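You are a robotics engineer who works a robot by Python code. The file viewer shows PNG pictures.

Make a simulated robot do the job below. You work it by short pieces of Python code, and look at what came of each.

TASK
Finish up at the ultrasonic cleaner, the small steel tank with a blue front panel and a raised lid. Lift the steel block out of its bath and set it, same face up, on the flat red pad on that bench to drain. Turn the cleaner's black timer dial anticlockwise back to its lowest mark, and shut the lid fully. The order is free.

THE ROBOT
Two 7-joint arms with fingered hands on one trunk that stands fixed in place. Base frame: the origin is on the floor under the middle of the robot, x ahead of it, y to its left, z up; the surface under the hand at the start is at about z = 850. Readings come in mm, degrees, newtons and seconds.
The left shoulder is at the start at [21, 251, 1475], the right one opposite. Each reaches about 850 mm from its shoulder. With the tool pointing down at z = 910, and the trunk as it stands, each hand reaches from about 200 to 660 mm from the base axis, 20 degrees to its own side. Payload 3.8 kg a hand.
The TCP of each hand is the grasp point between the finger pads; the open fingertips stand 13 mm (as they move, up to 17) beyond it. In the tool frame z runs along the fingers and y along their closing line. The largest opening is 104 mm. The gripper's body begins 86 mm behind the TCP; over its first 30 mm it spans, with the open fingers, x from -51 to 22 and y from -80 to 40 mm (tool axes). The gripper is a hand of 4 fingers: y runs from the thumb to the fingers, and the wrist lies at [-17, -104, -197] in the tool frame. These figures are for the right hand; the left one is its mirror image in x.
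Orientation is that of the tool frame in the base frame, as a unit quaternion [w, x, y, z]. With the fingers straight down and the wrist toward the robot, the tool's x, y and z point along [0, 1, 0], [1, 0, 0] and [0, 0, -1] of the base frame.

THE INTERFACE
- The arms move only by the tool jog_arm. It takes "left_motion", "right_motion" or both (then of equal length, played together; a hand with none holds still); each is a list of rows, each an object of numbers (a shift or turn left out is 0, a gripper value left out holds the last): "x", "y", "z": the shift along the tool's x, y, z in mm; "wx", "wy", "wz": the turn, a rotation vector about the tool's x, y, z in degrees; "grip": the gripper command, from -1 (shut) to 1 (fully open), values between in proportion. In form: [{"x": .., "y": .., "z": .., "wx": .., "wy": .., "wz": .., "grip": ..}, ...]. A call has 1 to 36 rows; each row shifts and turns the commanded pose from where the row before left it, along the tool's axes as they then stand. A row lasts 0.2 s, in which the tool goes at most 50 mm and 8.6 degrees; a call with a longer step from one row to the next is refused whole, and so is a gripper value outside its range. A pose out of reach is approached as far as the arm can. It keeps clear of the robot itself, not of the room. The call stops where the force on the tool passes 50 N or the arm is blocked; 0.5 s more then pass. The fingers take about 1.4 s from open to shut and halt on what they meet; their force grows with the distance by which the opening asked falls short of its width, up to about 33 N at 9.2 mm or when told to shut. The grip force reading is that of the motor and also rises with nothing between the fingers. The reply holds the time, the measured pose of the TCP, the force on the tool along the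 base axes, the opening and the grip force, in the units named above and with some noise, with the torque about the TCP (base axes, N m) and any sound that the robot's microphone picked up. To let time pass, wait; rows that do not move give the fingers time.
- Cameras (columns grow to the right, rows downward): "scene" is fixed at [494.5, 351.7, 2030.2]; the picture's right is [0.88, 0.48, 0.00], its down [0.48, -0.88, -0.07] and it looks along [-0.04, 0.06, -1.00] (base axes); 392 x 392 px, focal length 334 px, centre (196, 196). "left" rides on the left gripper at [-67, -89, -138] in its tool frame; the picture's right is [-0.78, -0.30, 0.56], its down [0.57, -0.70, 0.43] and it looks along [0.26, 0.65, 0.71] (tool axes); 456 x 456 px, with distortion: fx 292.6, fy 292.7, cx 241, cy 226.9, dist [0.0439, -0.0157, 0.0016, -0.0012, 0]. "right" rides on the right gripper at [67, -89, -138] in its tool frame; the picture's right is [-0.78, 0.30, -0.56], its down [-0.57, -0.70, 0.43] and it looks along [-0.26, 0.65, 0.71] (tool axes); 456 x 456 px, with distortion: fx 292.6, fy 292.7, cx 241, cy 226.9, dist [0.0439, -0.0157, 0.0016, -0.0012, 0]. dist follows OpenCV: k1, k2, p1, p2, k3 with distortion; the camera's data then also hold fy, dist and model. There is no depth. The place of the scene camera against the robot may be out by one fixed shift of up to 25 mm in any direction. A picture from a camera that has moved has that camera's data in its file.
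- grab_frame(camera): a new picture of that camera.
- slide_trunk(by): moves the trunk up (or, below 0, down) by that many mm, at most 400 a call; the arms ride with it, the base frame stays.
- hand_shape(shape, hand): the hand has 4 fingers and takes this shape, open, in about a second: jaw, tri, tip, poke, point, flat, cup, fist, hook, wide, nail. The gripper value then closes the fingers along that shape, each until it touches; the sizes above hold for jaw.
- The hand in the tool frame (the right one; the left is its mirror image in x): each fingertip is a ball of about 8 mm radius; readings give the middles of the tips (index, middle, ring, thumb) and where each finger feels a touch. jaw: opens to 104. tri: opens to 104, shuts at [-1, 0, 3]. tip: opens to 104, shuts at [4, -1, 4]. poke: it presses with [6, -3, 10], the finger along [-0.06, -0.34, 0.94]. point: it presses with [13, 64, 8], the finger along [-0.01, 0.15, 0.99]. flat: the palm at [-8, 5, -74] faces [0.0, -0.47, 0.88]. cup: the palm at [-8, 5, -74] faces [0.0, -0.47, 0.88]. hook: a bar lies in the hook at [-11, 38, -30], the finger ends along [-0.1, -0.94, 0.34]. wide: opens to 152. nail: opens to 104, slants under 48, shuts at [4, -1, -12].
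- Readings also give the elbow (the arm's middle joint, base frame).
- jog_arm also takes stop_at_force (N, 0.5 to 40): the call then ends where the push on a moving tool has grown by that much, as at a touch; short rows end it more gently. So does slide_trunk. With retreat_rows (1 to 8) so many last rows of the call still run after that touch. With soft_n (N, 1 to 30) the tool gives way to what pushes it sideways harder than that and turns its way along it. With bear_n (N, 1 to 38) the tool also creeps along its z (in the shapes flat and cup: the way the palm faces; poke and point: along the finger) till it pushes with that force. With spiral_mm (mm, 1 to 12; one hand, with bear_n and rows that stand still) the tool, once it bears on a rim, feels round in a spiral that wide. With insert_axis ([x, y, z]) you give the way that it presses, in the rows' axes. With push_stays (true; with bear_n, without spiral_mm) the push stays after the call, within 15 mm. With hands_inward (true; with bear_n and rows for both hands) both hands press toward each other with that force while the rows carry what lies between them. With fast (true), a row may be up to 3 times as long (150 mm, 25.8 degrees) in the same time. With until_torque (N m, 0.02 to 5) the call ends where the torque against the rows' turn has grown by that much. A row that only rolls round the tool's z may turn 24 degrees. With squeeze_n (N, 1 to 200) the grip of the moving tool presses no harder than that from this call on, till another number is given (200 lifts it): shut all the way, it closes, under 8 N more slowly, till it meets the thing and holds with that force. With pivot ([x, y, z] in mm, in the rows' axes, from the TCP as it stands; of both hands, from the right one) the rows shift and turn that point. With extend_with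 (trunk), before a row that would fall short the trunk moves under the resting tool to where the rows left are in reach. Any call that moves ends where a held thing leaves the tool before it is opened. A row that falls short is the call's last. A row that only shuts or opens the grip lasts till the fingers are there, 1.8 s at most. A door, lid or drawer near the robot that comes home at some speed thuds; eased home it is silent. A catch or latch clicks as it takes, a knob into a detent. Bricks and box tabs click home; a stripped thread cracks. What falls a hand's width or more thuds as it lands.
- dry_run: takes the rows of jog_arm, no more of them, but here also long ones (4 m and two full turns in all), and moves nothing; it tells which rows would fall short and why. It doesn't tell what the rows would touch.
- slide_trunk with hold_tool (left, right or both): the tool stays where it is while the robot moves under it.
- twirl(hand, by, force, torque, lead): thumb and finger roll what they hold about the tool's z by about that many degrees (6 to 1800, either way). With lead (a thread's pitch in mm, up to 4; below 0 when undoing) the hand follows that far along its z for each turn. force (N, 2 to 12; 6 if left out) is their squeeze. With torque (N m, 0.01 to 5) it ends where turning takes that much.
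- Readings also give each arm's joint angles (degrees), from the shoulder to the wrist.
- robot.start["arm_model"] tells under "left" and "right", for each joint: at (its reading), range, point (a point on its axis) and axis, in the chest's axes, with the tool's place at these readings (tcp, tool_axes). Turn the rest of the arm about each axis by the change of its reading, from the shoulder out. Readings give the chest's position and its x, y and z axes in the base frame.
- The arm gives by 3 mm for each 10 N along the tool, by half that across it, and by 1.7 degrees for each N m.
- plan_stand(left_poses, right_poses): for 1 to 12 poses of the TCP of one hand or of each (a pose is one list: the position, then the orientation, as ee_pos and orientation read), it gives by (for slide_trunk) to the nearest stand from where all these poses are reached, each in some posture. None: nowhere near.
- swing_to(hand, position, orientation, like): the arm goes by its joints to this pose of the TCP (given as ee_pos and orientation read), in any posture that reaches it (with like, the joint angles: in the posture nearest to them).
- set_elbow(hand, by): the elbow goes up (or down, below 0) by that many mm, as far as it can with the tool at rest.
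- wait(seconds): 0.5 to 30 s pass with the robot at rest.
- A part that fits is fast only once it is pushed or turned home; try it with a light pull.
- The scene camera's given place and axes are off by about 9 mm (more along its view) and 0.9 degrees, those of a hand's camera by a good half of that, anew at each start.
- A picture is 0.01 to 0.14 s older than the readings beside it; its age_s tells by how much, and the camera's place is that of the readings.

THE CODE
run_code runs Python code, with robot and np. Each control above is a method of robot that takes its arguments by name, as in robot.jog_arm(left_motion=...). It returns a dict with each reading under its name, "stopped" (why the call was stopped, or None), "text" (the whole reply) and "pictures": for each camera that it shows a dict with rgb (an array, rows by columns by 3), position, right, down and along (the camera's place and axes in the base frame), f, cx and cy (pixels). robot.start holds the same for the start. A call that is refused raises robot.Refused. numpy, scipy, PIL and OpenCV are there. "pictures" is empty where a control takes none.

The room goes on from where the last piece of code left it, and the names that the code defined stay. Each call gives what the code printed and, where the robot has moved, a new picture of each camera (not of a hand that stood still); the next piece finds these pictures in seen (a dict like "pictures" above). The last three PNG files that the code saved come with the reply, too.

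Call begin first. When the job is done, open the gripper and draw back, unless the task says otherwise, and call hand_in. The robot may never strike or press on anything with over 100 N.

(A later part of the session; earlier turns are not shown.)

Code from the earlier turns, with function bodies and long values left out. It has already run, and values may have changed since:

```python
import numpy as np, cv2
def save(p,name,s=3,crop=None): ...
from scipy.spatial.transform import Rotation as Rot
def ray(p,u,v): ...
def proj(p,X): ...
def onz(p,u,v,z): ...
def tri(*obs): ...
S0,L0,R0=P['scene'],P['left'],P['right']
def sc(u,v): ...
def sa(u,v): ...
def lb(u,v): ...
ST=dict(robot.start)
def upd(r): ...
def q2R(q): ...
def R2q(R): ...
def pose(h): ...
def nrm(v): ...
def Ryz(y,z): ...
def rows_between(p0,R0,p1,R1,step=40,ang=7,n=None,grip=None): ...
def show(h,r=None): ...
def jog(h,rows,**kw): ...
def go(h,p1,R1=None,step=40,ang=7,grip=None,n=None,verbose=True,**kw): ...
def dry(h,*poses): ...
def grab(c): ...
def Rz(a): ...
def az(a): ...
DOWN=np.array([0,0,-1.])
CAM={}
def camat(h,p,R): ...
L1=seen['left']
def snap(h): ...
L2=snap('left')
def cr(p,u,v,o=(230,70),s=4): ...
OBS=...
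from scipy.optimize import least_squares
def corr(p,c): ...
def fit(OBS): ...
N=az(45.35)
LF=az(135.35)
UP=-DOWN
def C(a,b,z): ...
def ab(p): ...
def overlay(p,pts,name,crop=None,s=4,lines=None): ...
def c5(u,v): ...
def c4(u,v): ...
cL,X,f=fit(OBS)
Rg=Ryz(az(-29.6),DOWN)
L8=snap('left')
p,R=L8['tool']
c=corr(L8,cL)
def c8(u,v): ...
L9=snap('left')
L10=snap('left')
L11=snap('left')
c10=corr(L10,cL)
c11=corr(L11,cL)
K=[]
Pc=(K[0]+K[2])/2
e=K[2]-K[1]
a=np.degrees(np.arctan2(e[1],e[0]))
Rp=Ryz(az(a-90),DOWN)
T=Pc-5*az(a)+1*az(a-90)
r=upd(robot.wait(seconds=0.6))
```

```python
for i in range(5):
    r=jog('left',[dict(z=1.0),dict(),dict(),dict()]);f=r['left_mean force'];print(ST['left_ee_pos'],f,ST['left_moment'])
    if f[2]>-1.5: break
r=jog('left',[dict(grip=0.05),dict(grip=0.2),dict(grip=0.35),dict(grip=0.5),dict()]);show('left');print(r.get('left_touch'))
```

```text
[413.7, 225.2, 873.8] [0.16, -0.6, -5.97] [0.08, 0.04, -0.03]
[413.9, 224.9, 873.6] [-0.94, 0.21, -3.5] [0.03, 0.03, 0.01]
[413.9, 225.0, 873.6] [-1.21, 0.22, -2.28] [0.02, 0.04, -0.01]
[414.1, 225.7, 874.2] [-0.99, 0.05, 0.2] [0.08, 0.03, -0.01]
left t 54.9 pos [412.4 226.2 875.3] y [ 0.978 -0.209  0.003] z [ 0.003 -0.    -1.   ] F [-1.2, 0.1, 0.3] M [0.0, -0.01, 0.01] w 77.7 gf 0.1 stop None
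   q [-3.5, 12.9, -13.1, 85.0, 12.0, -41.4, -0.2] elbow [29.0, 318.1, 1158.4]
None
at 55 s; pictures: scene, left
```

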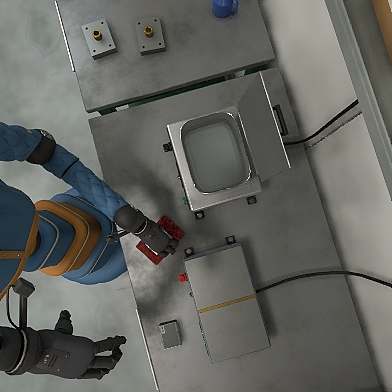

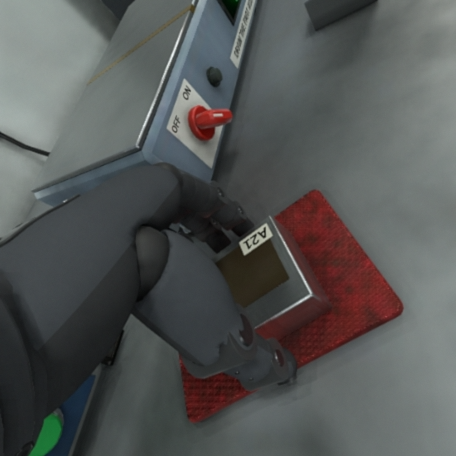

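```python
p,R=pose('left')
r=go('left',p+[0,0,50],R,step=12)
r=go('left',[385,270,1010],R,step=25)
L12=snap('left')
Dl=np.array([287,520,902.])
def tilt(azim,el):  # tool z 'el' degrees below horizontal toward azim, y up/forward
    z=az(azim)*np.cos(np.radians(el))+DOWN*np.sin(np.radians(el));y=az(azim)*np.sin(np.radians(el))+UP*np.cos(np.radians(el));return Ryz(y,z)
Rv=tilt(45,62);pv=Dl-Rv@np.array([-75,70,95]);print(pv,ab(pv),proj(camat('left',pv,Rv),[Dl]))
dry('left',([260,340,1030],Ryz(az(30),DOWN)),(pv,Rv))
```

```text
left t 56.4 pos [412.9 225.1 919.9] y [ 0.978 -0.209  0.003] z [ 0.003 -0.    -1.   ] F [0.6, -0.2, -0.1] M [-0.04, 0.02, 0.01] w 77.7 gf 0.0 stop None
   q [-4.9, 14.1, -12.1, 95.5, 11.7, -50.2, 1.5] elbow [23.0, 323.4, 1159.0]
left t 57.8 pos [ 385.2  271.  1008.5] y [ 0.978 -0.209  0.004] z [ 0.004 -0.002 -1.   ] F [-0.3, -0.8, 0.5] M [-0.01, 0.03, -0.01] w 77.8 gf 0.0 stop None
   q [-10.8, 22.8, -5.6, 115.8, 19.6, -63.7, 3.1] elbow [-5.5, 370.9, 1179.8]
[158.726 497.793 953.017] [465.685 236.916 953.017] [[338.944 209.61 ]]
every row is in reach
left fingertips at the last pose, as now bent (base frame): [[196.0, 519.0, 971.0], [181.0, 535.0, 971.0], [164.0, 550.0, 973.0], [130.0, 468.0, 927.0]]
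at 58 s; pictures: scene, left
```

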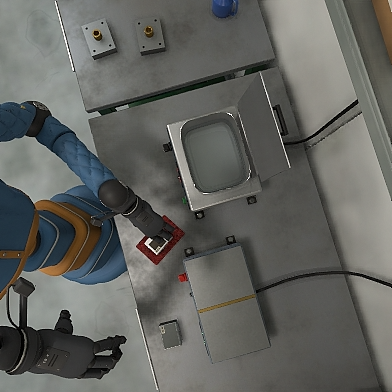

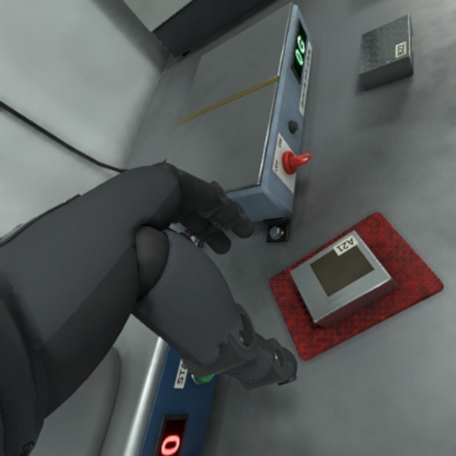

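```python
r=go('left',[270,350,1030],Ryz(az(25),DOWN),step=30)
r=go('left',pv+[0,0,30],Rv,step=25,ang=5)
L13=snap('left')
r=go('left',pv,Rv,step=15)
L14=snap('left')
save(L14,'a.png',7,(270,140,420,290))
```

```text
left t 59.5 pos [ 272.   349.7 1030.4] y [0.907 0.421 0.003] z [ 0.005 -0.003 -1.   ] F [-0.6, 0.8, -0.5] M [0.01, 0.02, -0.01] w 77.8 gf 0.1 stop None
   q [-34.0, 11.1, 9.8, 134.5, -1.4, -67.5, 27.7] elbow [-128.8, 318.6, 1199.3]
left t 61.7 pos [156.3 497.1 982.8] y [0.626 0.624 0.468] z [ 0.331  0.331 -0.884] F [-0.2, -0.1, -0.1] M [-0.03, 0.02, -0.02] w 77.8 gf 0.0 stop None
   q [-48.5, -7.6, 30.5, 113.8, -50.8, -11.0, 74.6] elbow [-205.5, 223.0, 1245.9]
left t 63.5 pos [159.2 497.4 950. ] y [0.626 0.624 0.468] z [ 0.331  0.331 -0.884] F [-0.1, 0.3, -0.9] M [-0.02, -0.02, -0.02] w 77.8 gf 0.0 stop None
   q [-53.3, 13.2, 12.5, 107.3, -74.0, -32.2, 113.3] elbow [-214.4, 327.8, 1264.8]
at 63 s; pictures: scene, left, a.png
```

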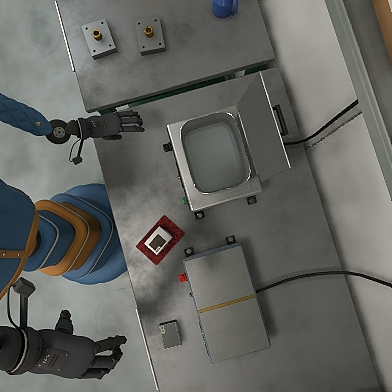

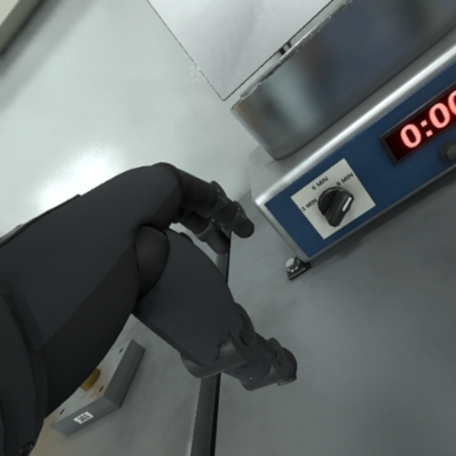

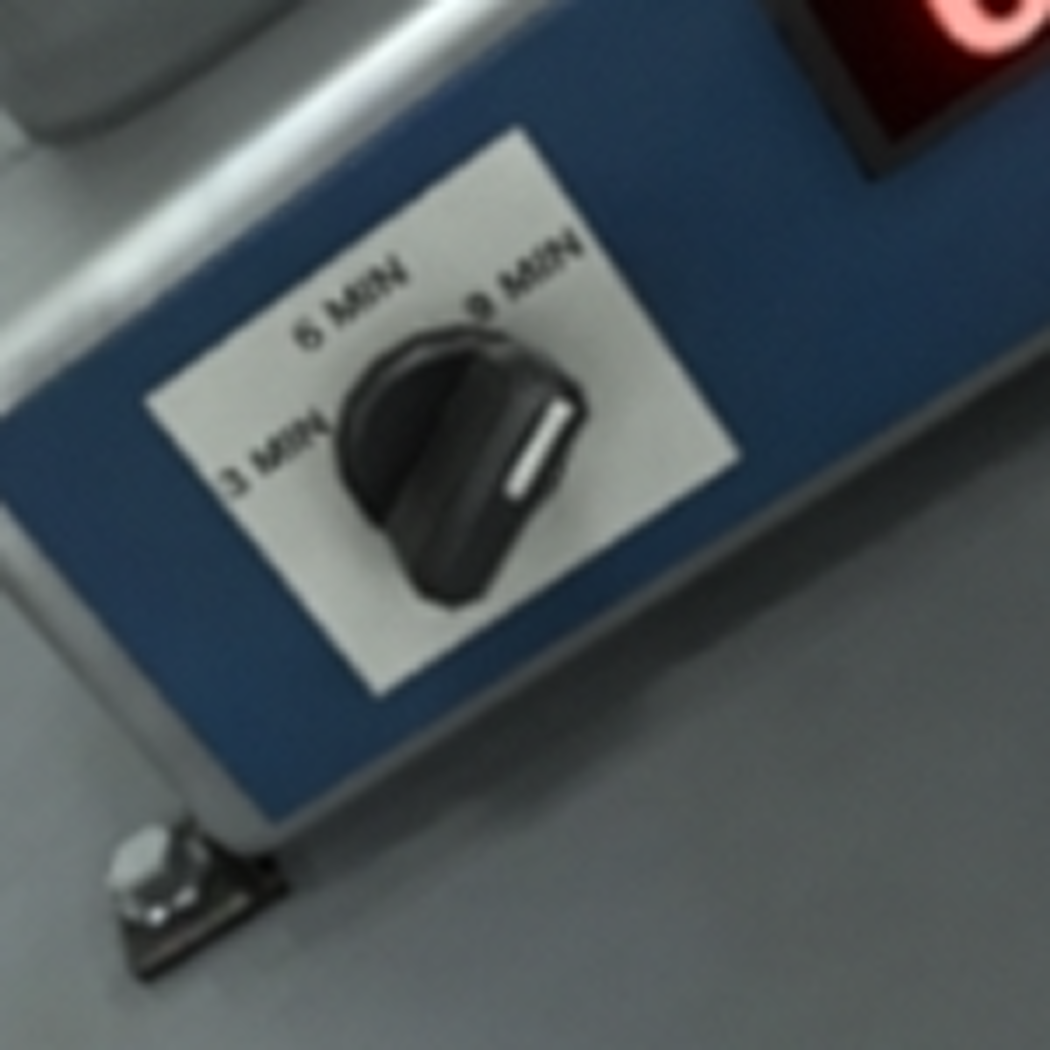

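```python
Rv2=tilt(15,55);pv2=Dl-Rv2@np.array([-55,40,55]);print(pv2,ab(pv2),proj(camat('left',pv2,Rv2),[Dl]))
r=dry('left',(pv2,Rv2))
save(L13,'a.png',7,(270,165,420,315))
save(L2,'b.png',8,(300,335,420,425))
save(L1,'c.png',8,(305,285,425,365))
```

```text
[210.644 556.481 924.11 ] [543.922 241.226 924.11 ] [[319.779 226.438]]
every row is in reach
left fingertips at the last pose, as now bent (base frame): [[251.0, 557.0, 951.0], [246.0, 579.0, 951.0], [238.0, 600.0, 953.0], [174.0, 547.0, 898.0]]
at 63 s; pictures: scene, a.png, b.png, c.png
```

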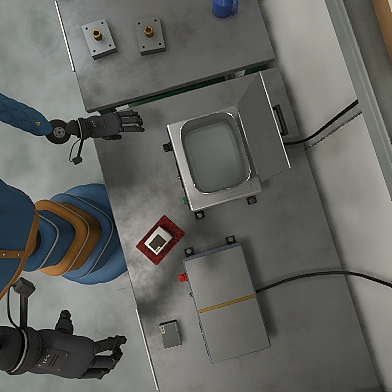

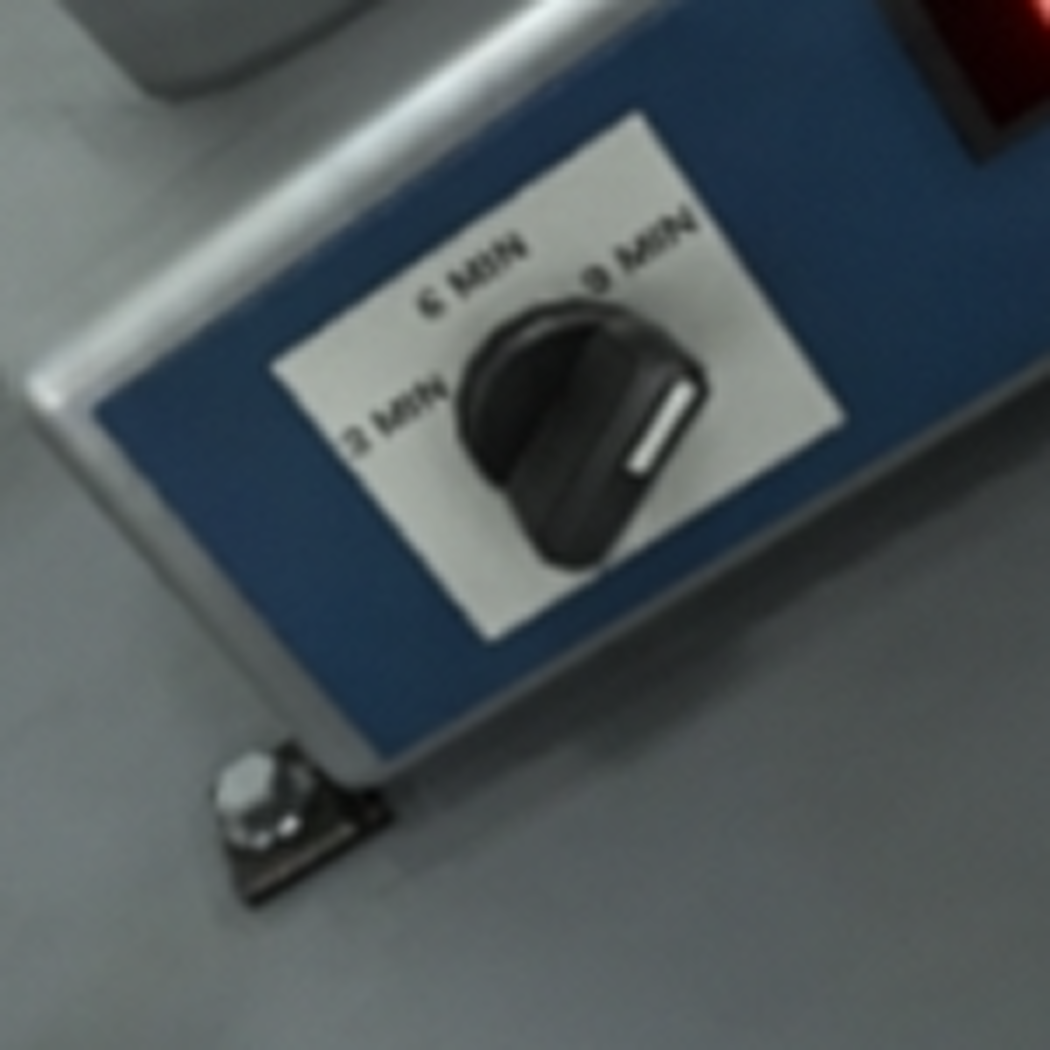

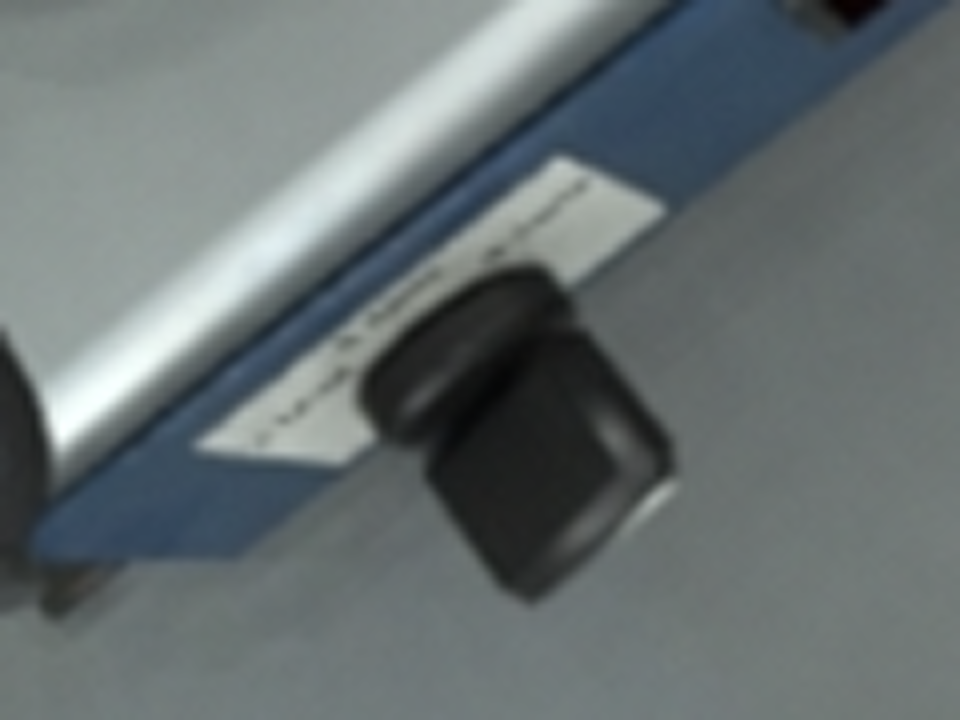

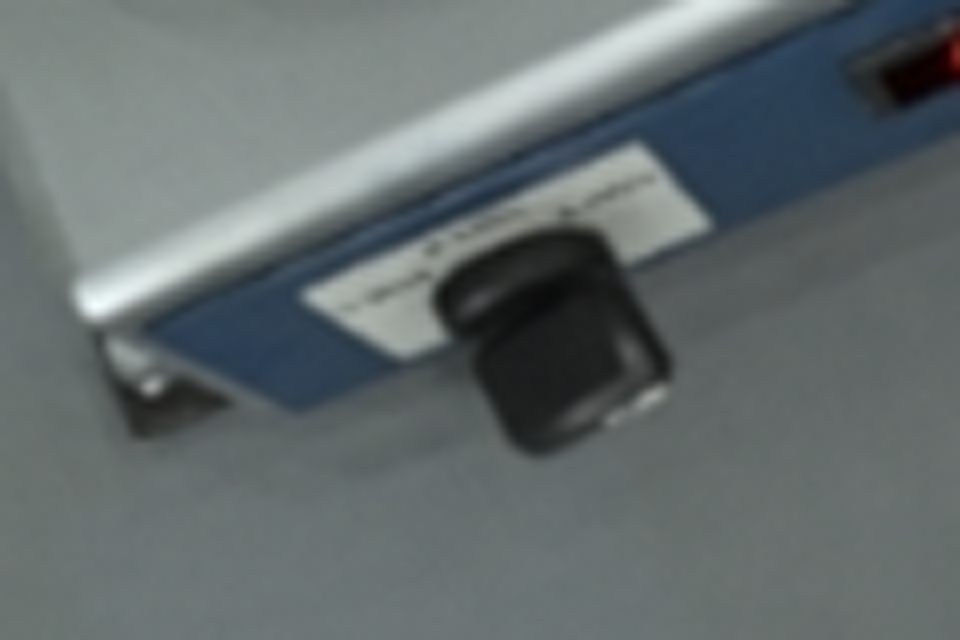

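```python
pv2=C(495,262,940);print(proj(camat('left',pv2,Rv2),[Dl]))
r=go('left',pv2,Rv2,step=20,ang=5)
L15=snap('left')
u,v=proj(corr(L15,cL),[Dl])[0].round().astype(int);print(u,v)
save(L15,'a.png',7,(u-75,v-75,u+75,v+75));o15=(u-75,v-75)
```

```text
[[313.432 224.851]]
left t 65.3 pos [162.2 535.9 942.3] y [0.788 0.219 0.575] z [ 0.555  0.153 -0.818] F [0.4, -0.6, -0.3] M [0.05, 0.02, 0.02] w 77.8 gf 0.1 stop None
   q [-55.4, 42.5, -2.3, 84.1, -118.9, -44.3, 172.8] elbow [-161.1, 463.9, 1315.5]
318 224
at 65 s; pictures: scene, left, a.png
```

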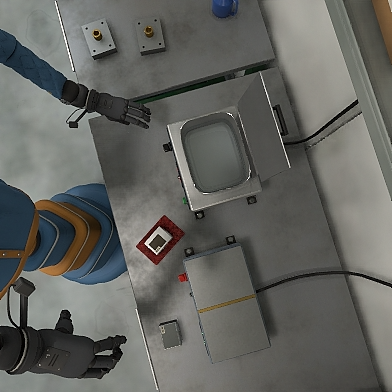

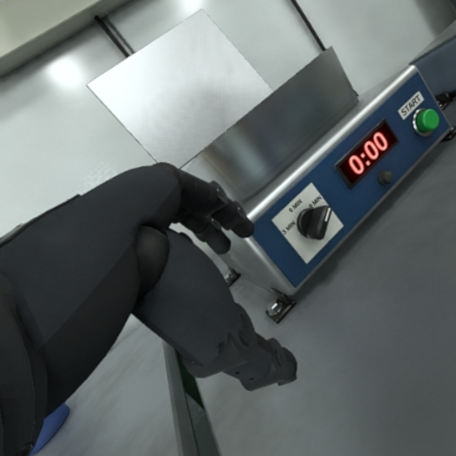

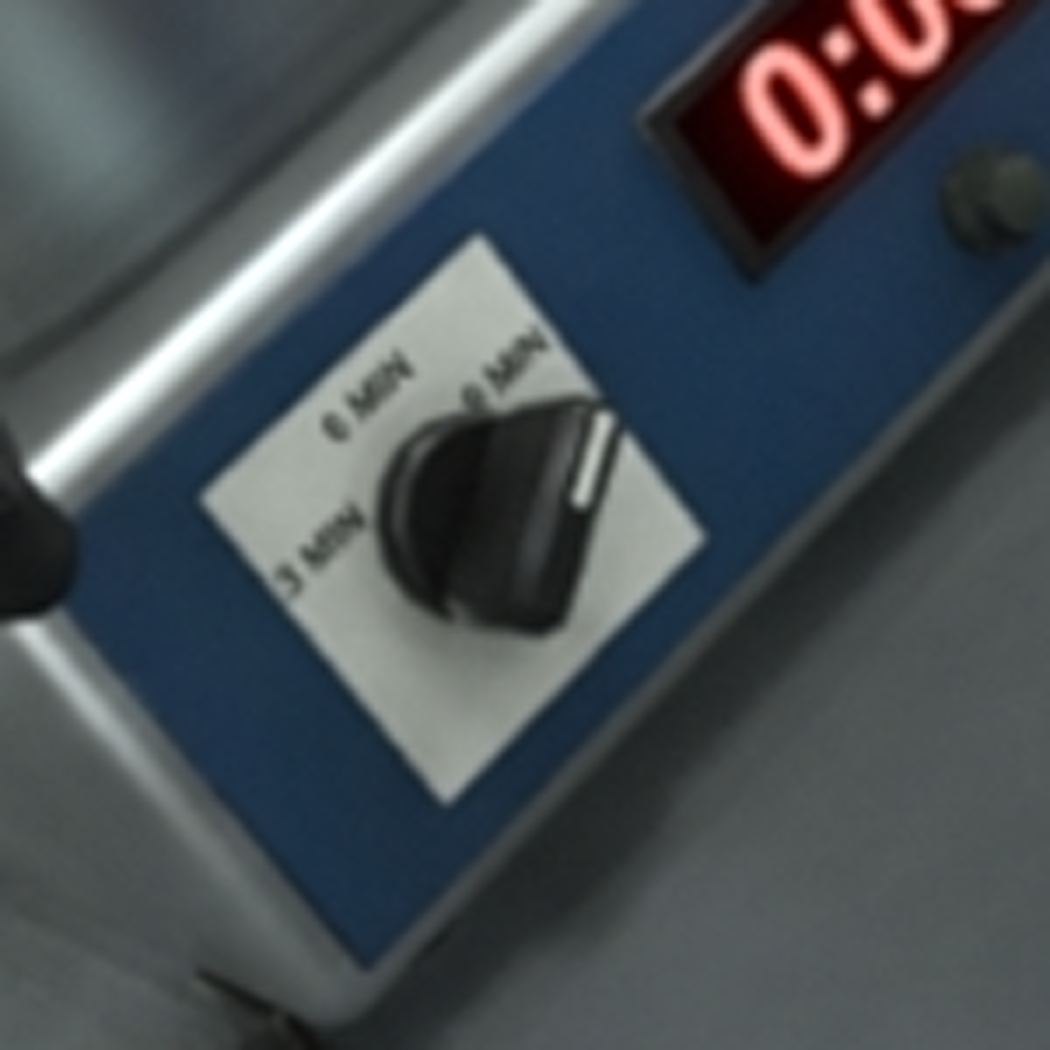

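```python
def c13(u,v): return cr(L13,u,v,(270,165),7)
def c14(u,v): return cr(L14,u,v,(270,140),7)
def c15(u,v): return cr(L15,u,v,o15,7)
def c2(u,v): return cr(L2,u,v,(300,335),8)
def c1(u,v): return cr(L1,u,v,(305,285),8)
OBS['lTL']=[c13(270,367),c14(143,401),c15(198,497),c2(192,447),c1(298,296)]
OBS['lTR']=[c13(637,109),c14(519,124),c15(481,231),c2(559,154),c1(639,139)]
OBS['lBR']=[c13(848,418),c14(742,456),c15(708,539),c2(670,210),c1(714,228)]
OBS['lBL']=[c13(490,644),c14(378,699),c15(447,808),c2(340,467),c1(403,361)]
OBS['pBL']=[c13(387,763),c14(277,824),c15(366,972),c2(238,558),c1(296,411)]
OBS['w0']=[c13(635,471),c14(513,497),c15(579,506),c2(622,533),c1(606,424)]
OBS['w1']=[c13(686,382),c14(565,402),c15(607,412),c2(674,484),c1(664,391)]
OBS['lidTL']+=[(L15,87.5,85)]
OBS['lidBL']+=[(L14,224,100)]
OBS['lidTR']=[(L15,203,9),(L0,207,225)]
def fit(OBS,zs={}):
    keys=list(OBS)
    X0=np.array([tri(*OBS[k])[0] for k in keys])
    def res(x):
        c=x[:6];X=x[6:].reshape(-1,3);r=[]
        for k,Xi in zip(keys,X):
            for p,u,v in OBS[k]: r+=list((proj(corr(p,c),Xi)[0]-[u,v])/0.7)
            if k in zs: r.append((Xi[2]-zs[k])/2)
        return np.r_[r,c[:3]/5,c[3:]/0.5]
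    s=least_squares(res,np.r_[np.zeros(6),X0.ravel()],loss='soft_l1')
    return s.x[:6],dict(zip(keys,s.x[6:].reshape(-1,3))),s.fun
cL,X,f=fit(OBS);print(cL,np.std(f),CAM['left']['ax']@cL[:3]);
for k in X: print(k,X[k],ab(X[k]))
```

```text
[-5.265 -1.711 -9.407  0.142 -0.224  0.192] 1.310973094393874 [  0.631  -3.342 -10.37 ]
A [437.043 556.056 993.744] [702.727  79.864 993.744]
B [386.653 585.011 992.897] [687.914 136.061 992.897]
C [424.646 650.002 997.171] [760.85  154.706 997.171]
D [474.165 621.796 995.662] [775.585  99.655 995.662]
a1 [459.733 607.018 994.146] [754.929  99.536 994.146]
a2 [425.818 626.175 994.488] [744.723 137.127 994.488]
a3 [401.961 584.013 993.663] [697.962 124.468 993.663]
hR [ 586.535  559.817 1038.054] [ 810.463  -23.844 1038.054]
hL [ 447.587  698.538 1038.361] [ 811.501  172.496 1038.361]
lidTL [ 457.62   743.983 1238.155] [ 850.883  197.295 1238.155]
lidBL [ 432.199  719.772 1049.918] [ 815.793  198.365 1049.918]
lidBR [ 605.489  544.214 1050.946] [ 812.683  -48.293 1050.946]
bolt [521.288 247.4   858.395] [ 542.352 -196.985  858.395]
lTL [276.602 552.081 939.569] [587.146 191.21  939.569]
lTR [318.58  509.874 939.554] [586.621 131.685 939.554]
lBR [318.176 509.709 880.188] [586.219 131.856 880.188]
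lBL [276.236 552.041 880.085] [586.861 191.443 880.085]
pBL [260.323 570.25  870.625] [588.632 215.559 870.625]
w0 [278.113 510.068 910.479] [558.32  160.609 910.479]
w1 [285.68  501.732 917.606] [557.707 149.367 917.606]
lidTR [ 609.097  575.833 1240.674] [ 837.713  -28.639 1240.674]
at 65 s; pictures: none, as the robot has not moved
```

```python
r=go('left',C(450,200,1000),tilt(45,62),step=20,ang=5)
r=upd(robot.hand_shape(shape='tip',hand='left'));print(ST['left_fingertips'],ST['left_width'])
r=jog('left',[dict(grip=-0.4)]);print(ST['left_fingertips'],ST['left_width'])
AM=robot.start['arm_model']
def fk(h,q,chest=None):
    m=AM[h];Rm=np.eye(3);t=np.zeros(3);J=[]
    for i in range(7):
        ax=nrm(m['axis'][i]);pt=np.array(m['point'][i]);J.append(Rm@pt+t)
        Ri=Rot.from_rotvec(ax*np.radians(q[i]-m['at'][i])).as_matrix()
        t=t+Rm@(pt-Ri@pt);Rm=Rm@Ri
    cp=np.array(ST['chest position'] if chest is None else chest);cA=np.array(ST['chest axes']).T
    return cp+cA@(Rm@np.array(m['tcp'])+t), cA@Rm@np.array(m['tool_axes']).T, [cp+cA@j for j in J]
p,R,J=fk('left',ST['left_joint angles']);print(p,R,pose('left'),J[3],ST['left_elbow'])
def ik(h,p,R,q0,chest=None,w=0.02):
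    lo,hi=np.array(AM[h]['range']).T
    def res(q):
        pp,RR,_=fk(h,q,chest);return np.r_[pp-p,200*Rot.from_matrix(RR@R.T).as_rotvec(),w*(q-q0)]
    s=least_squares(res,np.clip(q0,lo+3.1,hi-3.1),bounds=(lo+3,hi-3));return s.x,np.linalg.norm(s.fun[:6])
```

```text
left t 67.1 pos [ 172.2  461.9 1002. ] y [0.631 0.617 0.471] z [ 0.335  0.331 -0.882] F [-0.2, -0.2, -0.2] M [-0.01, -0.04, 0.01] w 77.8 gf 0.1 stop None
   q [-57.0, 11.2, 10.7, 120.3, -65.0, -36.8, 99.6] elbow [-225.8, 321.2, 1282.9]
[[-11.4, 58.3, 2.6], [10.8, -2.6, -44.0], [29.9, -6.6, -51.2], [-0.3, -60.0, 1.3]] 95.9
[[-9.2, 20.8, 5.2], [10.7, -3.5, -45.4], [30.3, -7.0, -54.3], [0.1, -22.7, 3.0]] 29.8
[ 171.127  460.237 1003.667] [[-0.707  0.625  0.332]
 [ 0.707  0.624  0.332]
 [ 0.001  0.469 -0.883]] (array([ 172.2,  462. , 1002. ]), array([[-0.706,  0.626,  0.331],
       [ 0.708,  0.624,  0.331],
       [ 0.001,  0.468, -0.884]])) [-227.695  316.87  1279.868] [-226.8, 320.1, 1275.9]
at 70 s; pictures: scene, left
```

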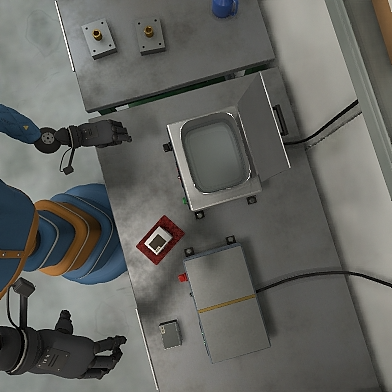

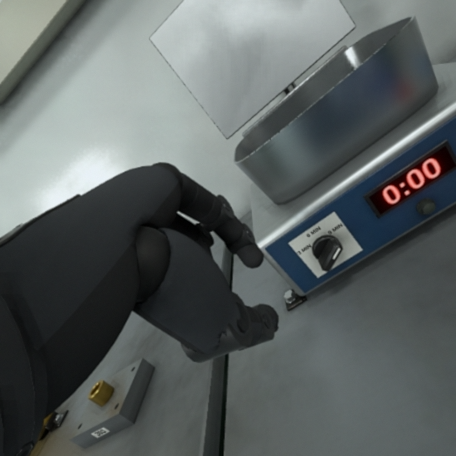

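```python
r=jog('left',[dict(grip=-0.8)]);print(ST['left_fingertips'],ST['left_width'])
ft=np.array(ST['left_fingertips']);cp=(ft[0]+ft[3])/2;yp=nrm(ft[0]-ft[3]);print(cp,yp)
r=jog('left',[dict(grip=-0.35)]);print(ST['left_fingertips'],ST['left_width'])
Tp=Ryz(yp,np.array([0,0,1.])-yp*yp[2])
DC=C(568,161.5,910)
def dialpose(th,side,phi,back=0,extra=0):
    t=np.radians(th);Pd=UP*np.cos(t)-LF*np.sin(t);Qr=-UP*np.sin(t)-LF*np.cos(t)  # Qr: clockwise side of pointer
    f=np.radians(phi);z=N*np.cos(f)-Pd*np.sin(f)
    y=Qr if side=='L' else -Qr
    R=Ryz(y,z)@Tp.T
    return DC-R@cp-back*N,R
SPH=[(-11,38,-20,10),(-12,48,-55,12),(11,38,-45,11),(35,32,-50,11),(11,15,-30,10),(35,10,-38,10),(0,-38,-30,12),(-10,-50,-80,20),(-67,-89,-138,30),(17,-104,-197,50)]+[(x,y,z,0) for x in(-22,51) for y in(-80,40) for z in(-116,-86)]
def clear(p,R):
    b=[];c=[]
    for s in SPH:
        x=ab(p+R@np.array(s[:3],float));b.append(x[2]-s[3]-852)
        c.append(np.hypot(max(586-x[0],0),max(x[2]-967,0))-s[3])
    return round(min(b)),int(np.argmin(b)),round(min(c)),int(np.argmin(c))
qn=np.array(ST['left_joint angles'])
for phi in (30,40,50):
  for side,ths in (('L',(60,30,0,-10)),('R',(0,-30,-60,-70))):
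    print(phi,side,[clear(*dialpose(t,side,phi)) for t in ths])
for dz in (0,-150,100):
  ch=np.array(ST['chest position'])+[0,0,dz]
  for side,ths in (('L',(60,30,0,-10)),('R',(0,-30,-60,-70))):
    q=qn
    for t in ths:
        q,e=ik('left',*dialpose(t,side,40),q,ch);print(dz,side,t,q.round(),round(e,1),fk('left',q,ch)[2][3].round())
```

```text
[[-7.0, 6.3, 2.1], [11.0, -2.7, -48.0], [29.6, -7.0, -56.3], [-0.8, -8.5, 0.8]] 9.5
[-3.9  -1.1   1.45] [-0.385  0.919  0.081]
[[-7.9, 24.5, 4.4], [11.4, -2.3, -46.5], [30.1, -7.0, -53.6], [1.4, -26.0, 3.4]] 30.1
30 L [(26, 0, 22, 5), (47, 0, 22, 5), (15, 8, 22, 5), (4, 8, 22, 5)]
30 R [(31, 3, 25, 6), (28, 3, 25, 6), (18, 1, 25, 6), (12, 1, 25, 6)]
40 L [(27, 0, 12, 5), (49, 0, 12, 5), (44, 8, 12, 5), (32, 8, 12, 5)]
40 R [(42, 5, 21, 6), (37, 0, 21, 6), (21, 0, 21, 6), (15, 1, 21, 6)]
50 L [(28, 0, 2, 5), (51, 0, 2, 5), (61, 6, 2, 5), (54, 6, 2, 5)]
50 R [(52, 5, 16, 6), (41, 0, 16, 6), (23, 0, 16, 6), (18, 0, 16, 6)]
0 L 60 [-17.  47. -28.  94. -23. -53.  -8.] 0.0 [ -23.  475. 1247.]
0 L 30 [-34.  32.   2.  93. -36. -15.   4.] 0.0 [-106.  422. 1233.]
0 L 0 [-31.  20.  19.  77. -23.  26.  -1.] 0.0 [-109.  368. 1205.]
0 L -10 [-28.  19.  21.  68. -19.  39.   1.] 0.0 [ -96.  366. 1197.]
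0 R 0 [ -3. -10.  30.  82. -59. -66. 166.] 0.0 [  31.  208. 1155.]
0 R -30 [-11.  -7.  35.  96. -17. -60. 154.] 0.0 [ -20.  229. 1156.]
0 R -60 [-17.  -1.  43.  94.  29. -55. 140.] 0.0 [ -56.  264. 1162.]
0 R -70 [-18.   1.  45.  89.  45. -54. 132.] 0.0 [ -61.  276. 1164.]
-150 L 60 [-29.  68. -17. 125.  -6. -70.  -8.] 0.0 [ -16.  546. 1200.]
-150 L 30 [-55.  50.  15. 123. -14. -34.   1.] 0.0 [-127.  502. 1187.]
-150 L 0 [-52.  31.  25. 112. -10.   5.   4.] 0.0 [-176.  428. 1141.]
-150 L -10 [-50.  28.  26. 106.  -7.  16.   6.] 0.0 [-176.  413. 1127.]
-150 R 0 [ -3. -16.  30. 114. -56. -81. 140.] 0.0 [  29.  177. 1011.]
-150 R -30 [ -4. -15.  44. 124. -19. -85. 134.] 0.0 [  21.  189. 1008.]
-150 R -60 [ -3. -12.  62. 122.  19. -90. 131.] 0.0 [  19.  208. 1005.]
-150 R -70 [ -2. -11.  67. 119.  31. -92. 130.] 0.0 [  20.  215. 1004.]
100 L 60 [ -9.  31. -28.  65. -40. -38.  -0.] 0.0 [   3.  406. 1293.]
100 L 30 [-10.  42. -41.  62. -80. -31.  74.] 0.0 [  -4.  452. 1324.]
100 L 0 [   0.   37.  -65.   31. -109.  -59.  142.] 0.1 [  34.  421. 1302.]
100 L -10 [   4.   28.  -69.   11. -112.  -69.  160.] 10.0 [  51.  377. 1280.]
100 R 0 [ 18. -15.  71.  57. -90. -36. 169.] 20.2 [ 126.  191. 1276.]
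100 R -30 [  5. -12.  58.  68. -27. -35. 142.] 0.0 [  61.  209. 1258.]
100 R -60 [ -2.  -3.  59.  65.  32. -43. 112.] 0.0 [  23.  256. 1253.]
100 R -70 [ -2.   0.  62.  58.  47. -48. 102.] 0.0 [  23.  277. 1254.]
at 72 s; pictures: scene
```

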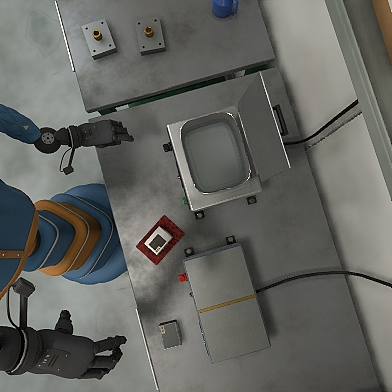

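```python
yp=nrm([-0.28,0.96,0.06]);cp=np.array([-3.8,-1.1,2.5]);Tp=Ryz(yp,np.array([0,0,1.])-yp*yp[2])
pA,RA=dialpose(60,'L',35,back=45)
w1=(C(490,160,1010),Ryz(az(0),DOWN));w2=(C(500,160,1000),dialpose(20,'L',55)[1]);w3=(pA+[0,0,50],RA)
print([clear(*w) for w in (w1,w2,w3,(pA,RA))])
r=dry('left',w1,w2,w3,(pA,RA))
if 'every row' in r['text']:
    for w in (w1,w2,w3): r=go('left',*w,step=25,ang=6)
    r=go('left',pA,RA,step=12)
    L16=snap('left');save(L16,'a.png',4,(180,170,400,400))
```

```text
[(168, 0, 90, 0), (142, 0, 95, 0), (74, 0, 67, 5), (24, 0, 63, 5)]
every row is in reach
left fingertips at the last pose, as now bent (base frame): [[264.0, 476.0, 888.0], [251.0, 442.0, 936.0], [262.0, 437.0, 954.0], [243.0, 496.0, 929.0]]
left t 74.7 pos [ 231.6  460.8 1009.1] y [ 1.    -0.006 -0.007] z [-0.007  0.001 -1.   ] F [-0.2, 0.9, 0.5] M [-0.02, 0.01, 0.01] w 30.2 gf 0.1 stop None
   q [-66.1, 60.9, 18.9, 119.2, 18.3, -23.7, 45.1] elbow [-105.1, 536.4, 1390.3]
left t 76.9 pos [ 237.2  467.4 1000.2] y [ 0.831 -0.542 -0.123] z [ 0.25   0.563 -0.788] F [-1.0, 0.2, 0.1] M [0.01, 0.03, 0.0] w 30.2 gf 0.0 stop None
   q [-58.3, 57.1, 4.9, 122.3, -19.3, -32.6, 23.1] elbow [-108.9, 523.4, 1358.0]
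left t 78.9 pos [255.5 482.1 962.1] y [ 0.581 -0.409 -0.704] z [ 0.239  0.912 -0.333] F [0.1, -0.5, 0.4] M [0.01, -0.02, -0.04] w 30.2 gf 0.0 stop None
   q [-25.4, 51.6, -28.2, 111.7, -24.0, -65.4, -14.8] elbow [-43.8, 495.2, 1270.1]
left t 80.3 pos [256.2 483.3 911.9] y [ 0.584 -0.419 -0.695] z [ 0.247  0.908 -0.339] F [0.4, 0.0, 0.1] M [0.0, 0.01, 0.02] w 30.2 gf 0.1 stop None
   q [-22.1, 45.9, -30.7, 100.3, -28.9, -58.3, -12.3] elbow [-44.6, 471.0, 1246.2]
at 80 s; pictures: scene, left, a.png
```

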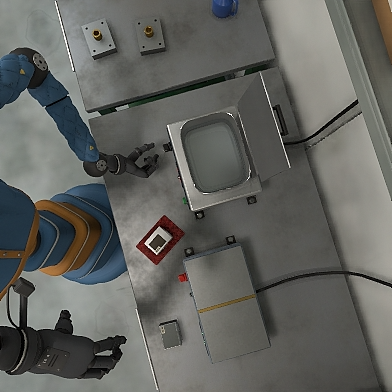

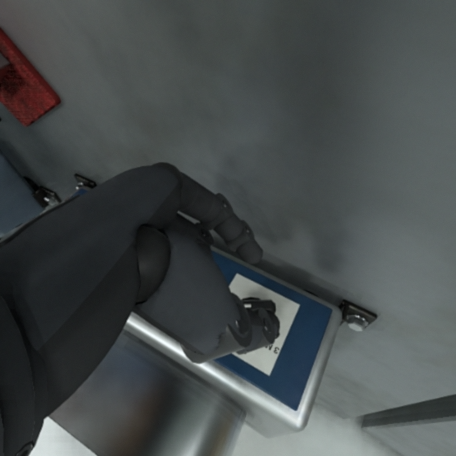

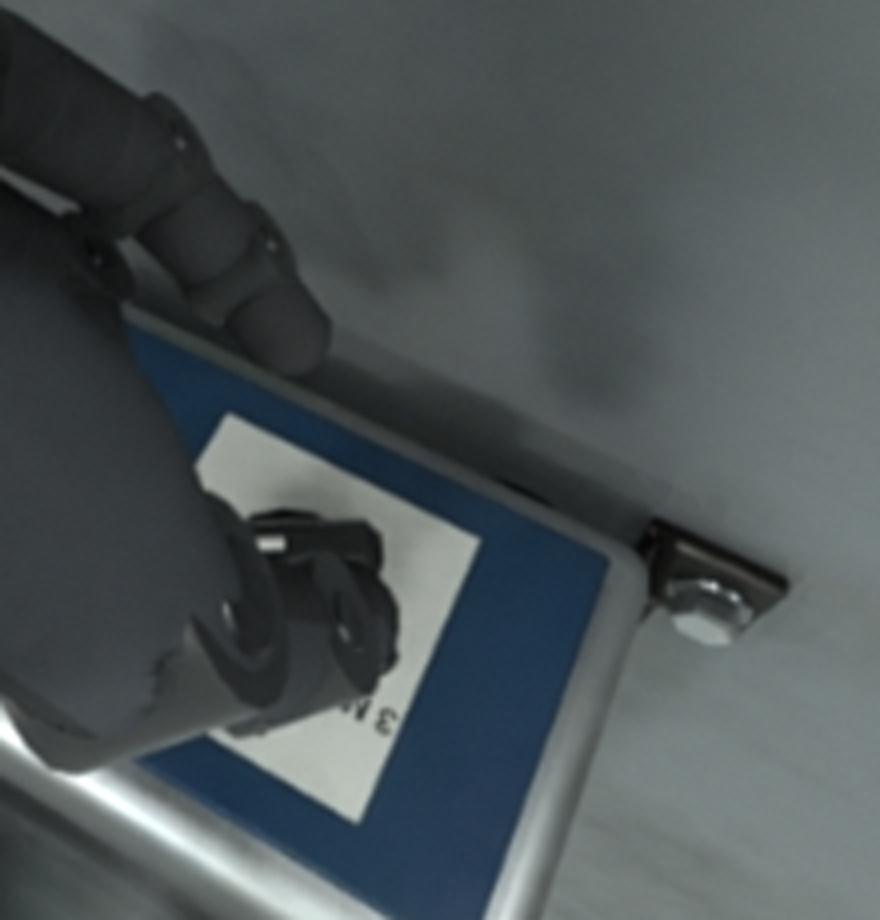

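```python
def c16(u,v): return cr(L16,u,v,(180,170),4)
for k,uv in dict(lBR=(229,412),lBL=(483,541),lTL=(358,825),pBL=(610,561),w0=(285,543)).items():
    print(k,proj(corr(L16,cL),[X[k]])[0],c16(*uv)[1:]);OBS[k].append(c16(*uv))
cL,X,f=fit(OBS);print(cL,np.std(f),CAM['left']['ax']@cL[:3]);
for k in ['lTL','lTR','lBR','lBL','w0','w1','A']: print(k,ab(X[k]))
lc=ab(np.mean([X[k] for k in ['lTL','lTR','lBR','lBL']],0));print(lc)
DC=C(ab(X['w0'])[0]+8.5,lc[1],lc[2]);print(ab(DC))
pB,RB=dialpose(60,'L',35,back=18)
r=go('left',pB,RB,step=5,stop_at_force=3)
L17=snap('left');save(L17,'a.png',4,(180,170,400,400))
```

```text
lBR [237.543 272.697] (236.875, 272.625)
lBL [301.241 304.322] (300.375, 304.875)
lTL [270.6   375.616] (269.125, 375.875)
pBL [332.813 309.104] (332.125, 309.875)
w0 [252.414 305.104] (250.875, 305.375)
[-4.88  -2.157 -9.063  0.089 -0.236  0.188] 1.2805548762272918 [  0.167  -2.92  -10.101]
lTL [587.167 190.759 939.606]
lTR [586.729 131.423 939.48 ]
lBR [586.307 131.552 880.088]
lBL [586.846 191.129 880.233]
w0 [558.357 160.181 910.562]
w1 [557.815 149.08  917.583]
A [702.584  79.676 993.761]
[586.762 161.216 909.852]
[566.857 161.216 909.852]
left t 82.1 pos [273.3 501.9 911.8] y [ 0.58  -0.415 -0.701] z [ 0.244  0.909 -0.337] F [1.0, 0.1, -0.5] M [0.04, 0.02, 0.03] w 30.2 gf 0.1 stop None
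   q [-19.6, 47.1, -30.1, 97.9, -25.9, -56.2, -13.9] elbow [-33.0, 478.3, 1248.2]
at 82 s; pictures: scene, left, a.png
```

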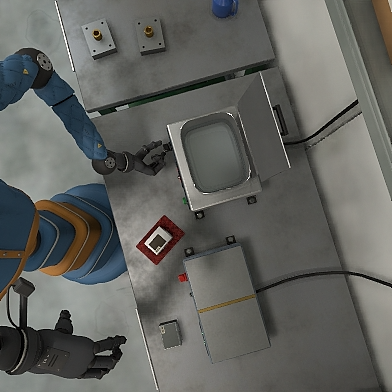

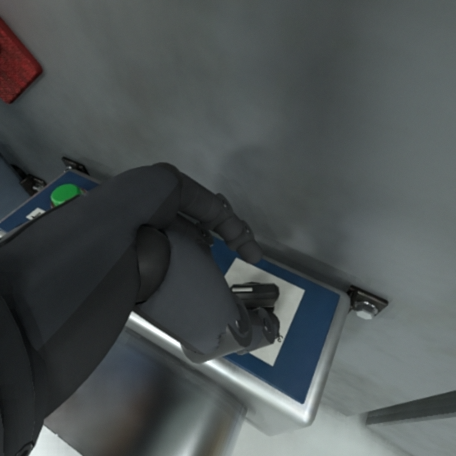

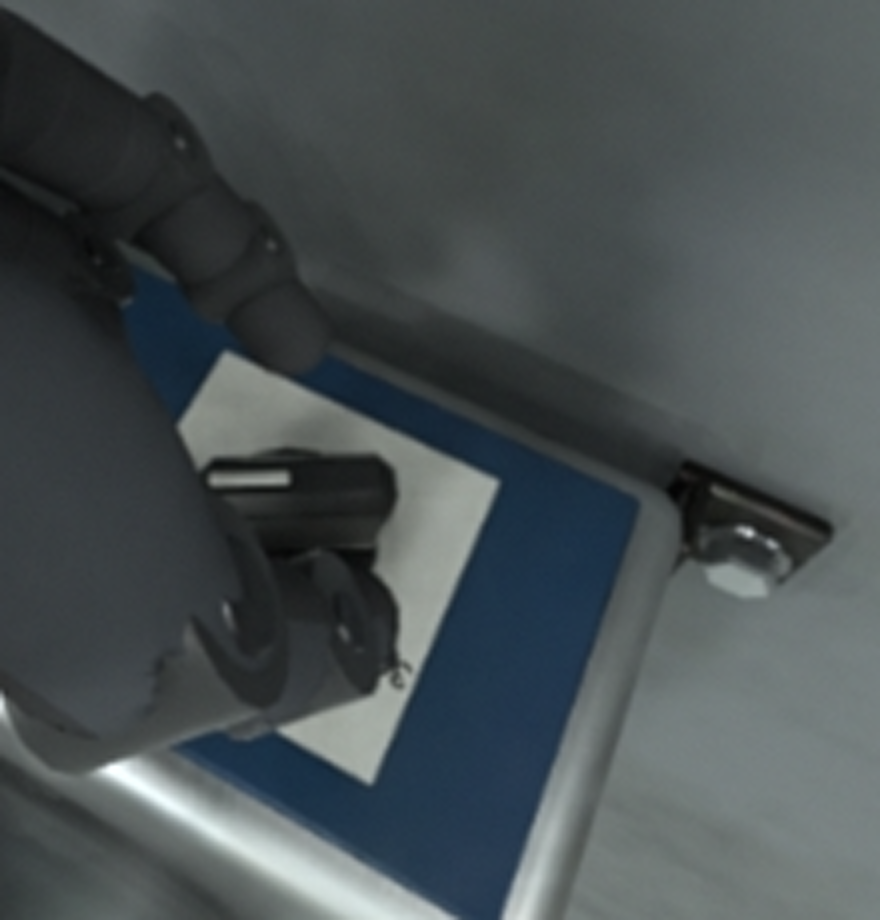

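```python
pC,RC=dialpose(60,'L',35,back=0)
r=go('left',pC,RC,step=3,stop_at_force=3)
r=jog('left',[dict(),dict()]);p,R=pose('left');print(ab(p+R@cp)-ab(DC))
r=jog('left',[dict(grip=-0.55),dict(grip=-0.7),dict(),dict()],squeeze_n=16);show('left');print(r.get('left_touch'),ST['left_fingertips'],r.get('left_mean force'))
L18=snap('left');save(L18,'a.png',4,(180,170,400,400))
```

```text
left t 83.7 pos [284.5 515.1 912.3] y [ 0.58  -0.415 -0.701] z [ 0.241  0.909 -0.339] F [-0.4, 0.5, -0.8] M [0.01, 0.0, 0.02] w 30.2 gf 0.1 stop None
   q [-17.8, 47.6, -29.8, 95.8, -23.9, -54.5, -15.0] elbow [-25.4, 481.0, 1251.5]
[-0.898  2.144 -0.022]
left t 86.1 pos [284.5 514.8 912.3] y [ 0.578 -0.417 -0.702] z [ 0.245  0.909 -0.338] F [0.0, -0.8, 0.6] M [0.01, 0.02, 0.0] w 14.6 gf 0.0 stop None
   q [-17.8, 47.6, -29.8, 95.9, -23.9, -54.5, -15.0] elbow [-25.4, 481.0, 1251.5]
None [[-7.7, 15.3, 4.3], [11.9, -3.6, -45.4], [30.1, -7.0, -53.6], [-0.1, -17.4, 3.6]] [-0.09, 0.09, -0.3]
at 86 s; pictures: scene, left, a.png
```

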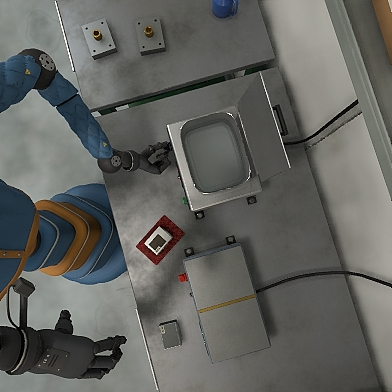

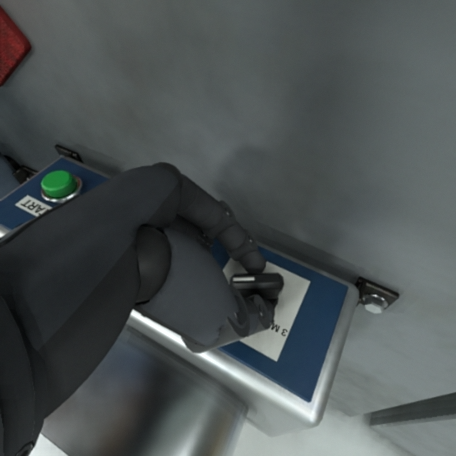

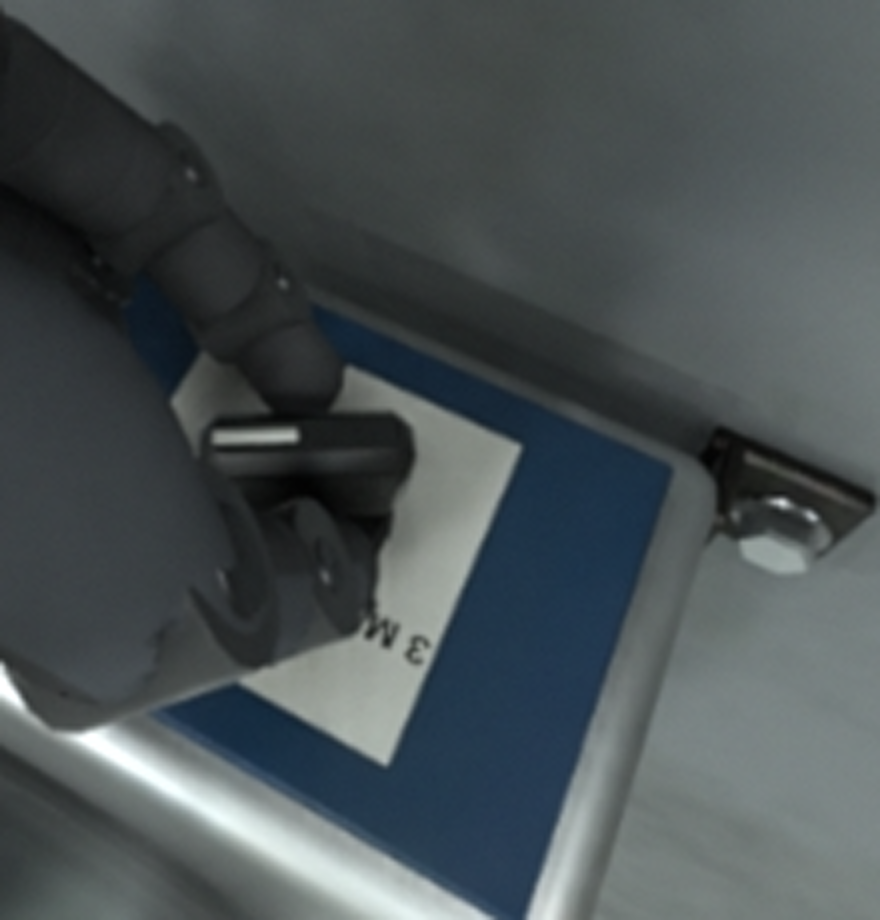

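```python
p,R=pose('left');d=R.T@(DC-(p+R@cp));print(d)
r=jog('left',[dict(x=d[0],y=d[1],z=d[2]),dict(),dict()])
r=jog('left',[dict(grip=-1),dict(),dict(),dict()],squeeze_n=16);show('left');print(r.get('left_touch'),ST['left_fingertips'],r.get('left_mean force'))
p,R=pose('left')
for t in r.get('left_touch') or []:
    if t is not None and not isinstance(t,str): print(ab(p+R@np.array(t))-ab(DC))
L19=snap('left');save(L19,'a.png',4,(180,170,400,400))
```

```text
[ 1.669  1.608 -0.266]
left t 88.6 pos [288.7 513.  914.5] y [ 0.583 -0.418 -0.697] z [ 0.247  0.908 -0.339] F [-0.1, -1.3, -0.3] M [-0.12, -0.13, -0.01] w 6.4 gf 15.1 stop None
   q [-17.4, 47.4, -29.8, 95.8, -23.8, -54.4, -15.1] elbow [-24.1, 477.2, 1248.6]
[[-3.5, 15.3, 13.0], None, None, [4.4, -15.0, 10.9]] [[-8.1, 13.3, 5.2], [11.3, -3.1, -55.0], [30.2, -7.3, -62.3], [-0.1, -14.0, 2.9]] [-0.12, -0.77, -0.11]
[ 11.383  -9.037 -12.63 ]
[10.714  7.247 14.19 ]
at 89 s; pictures: scene, left, a.png
```

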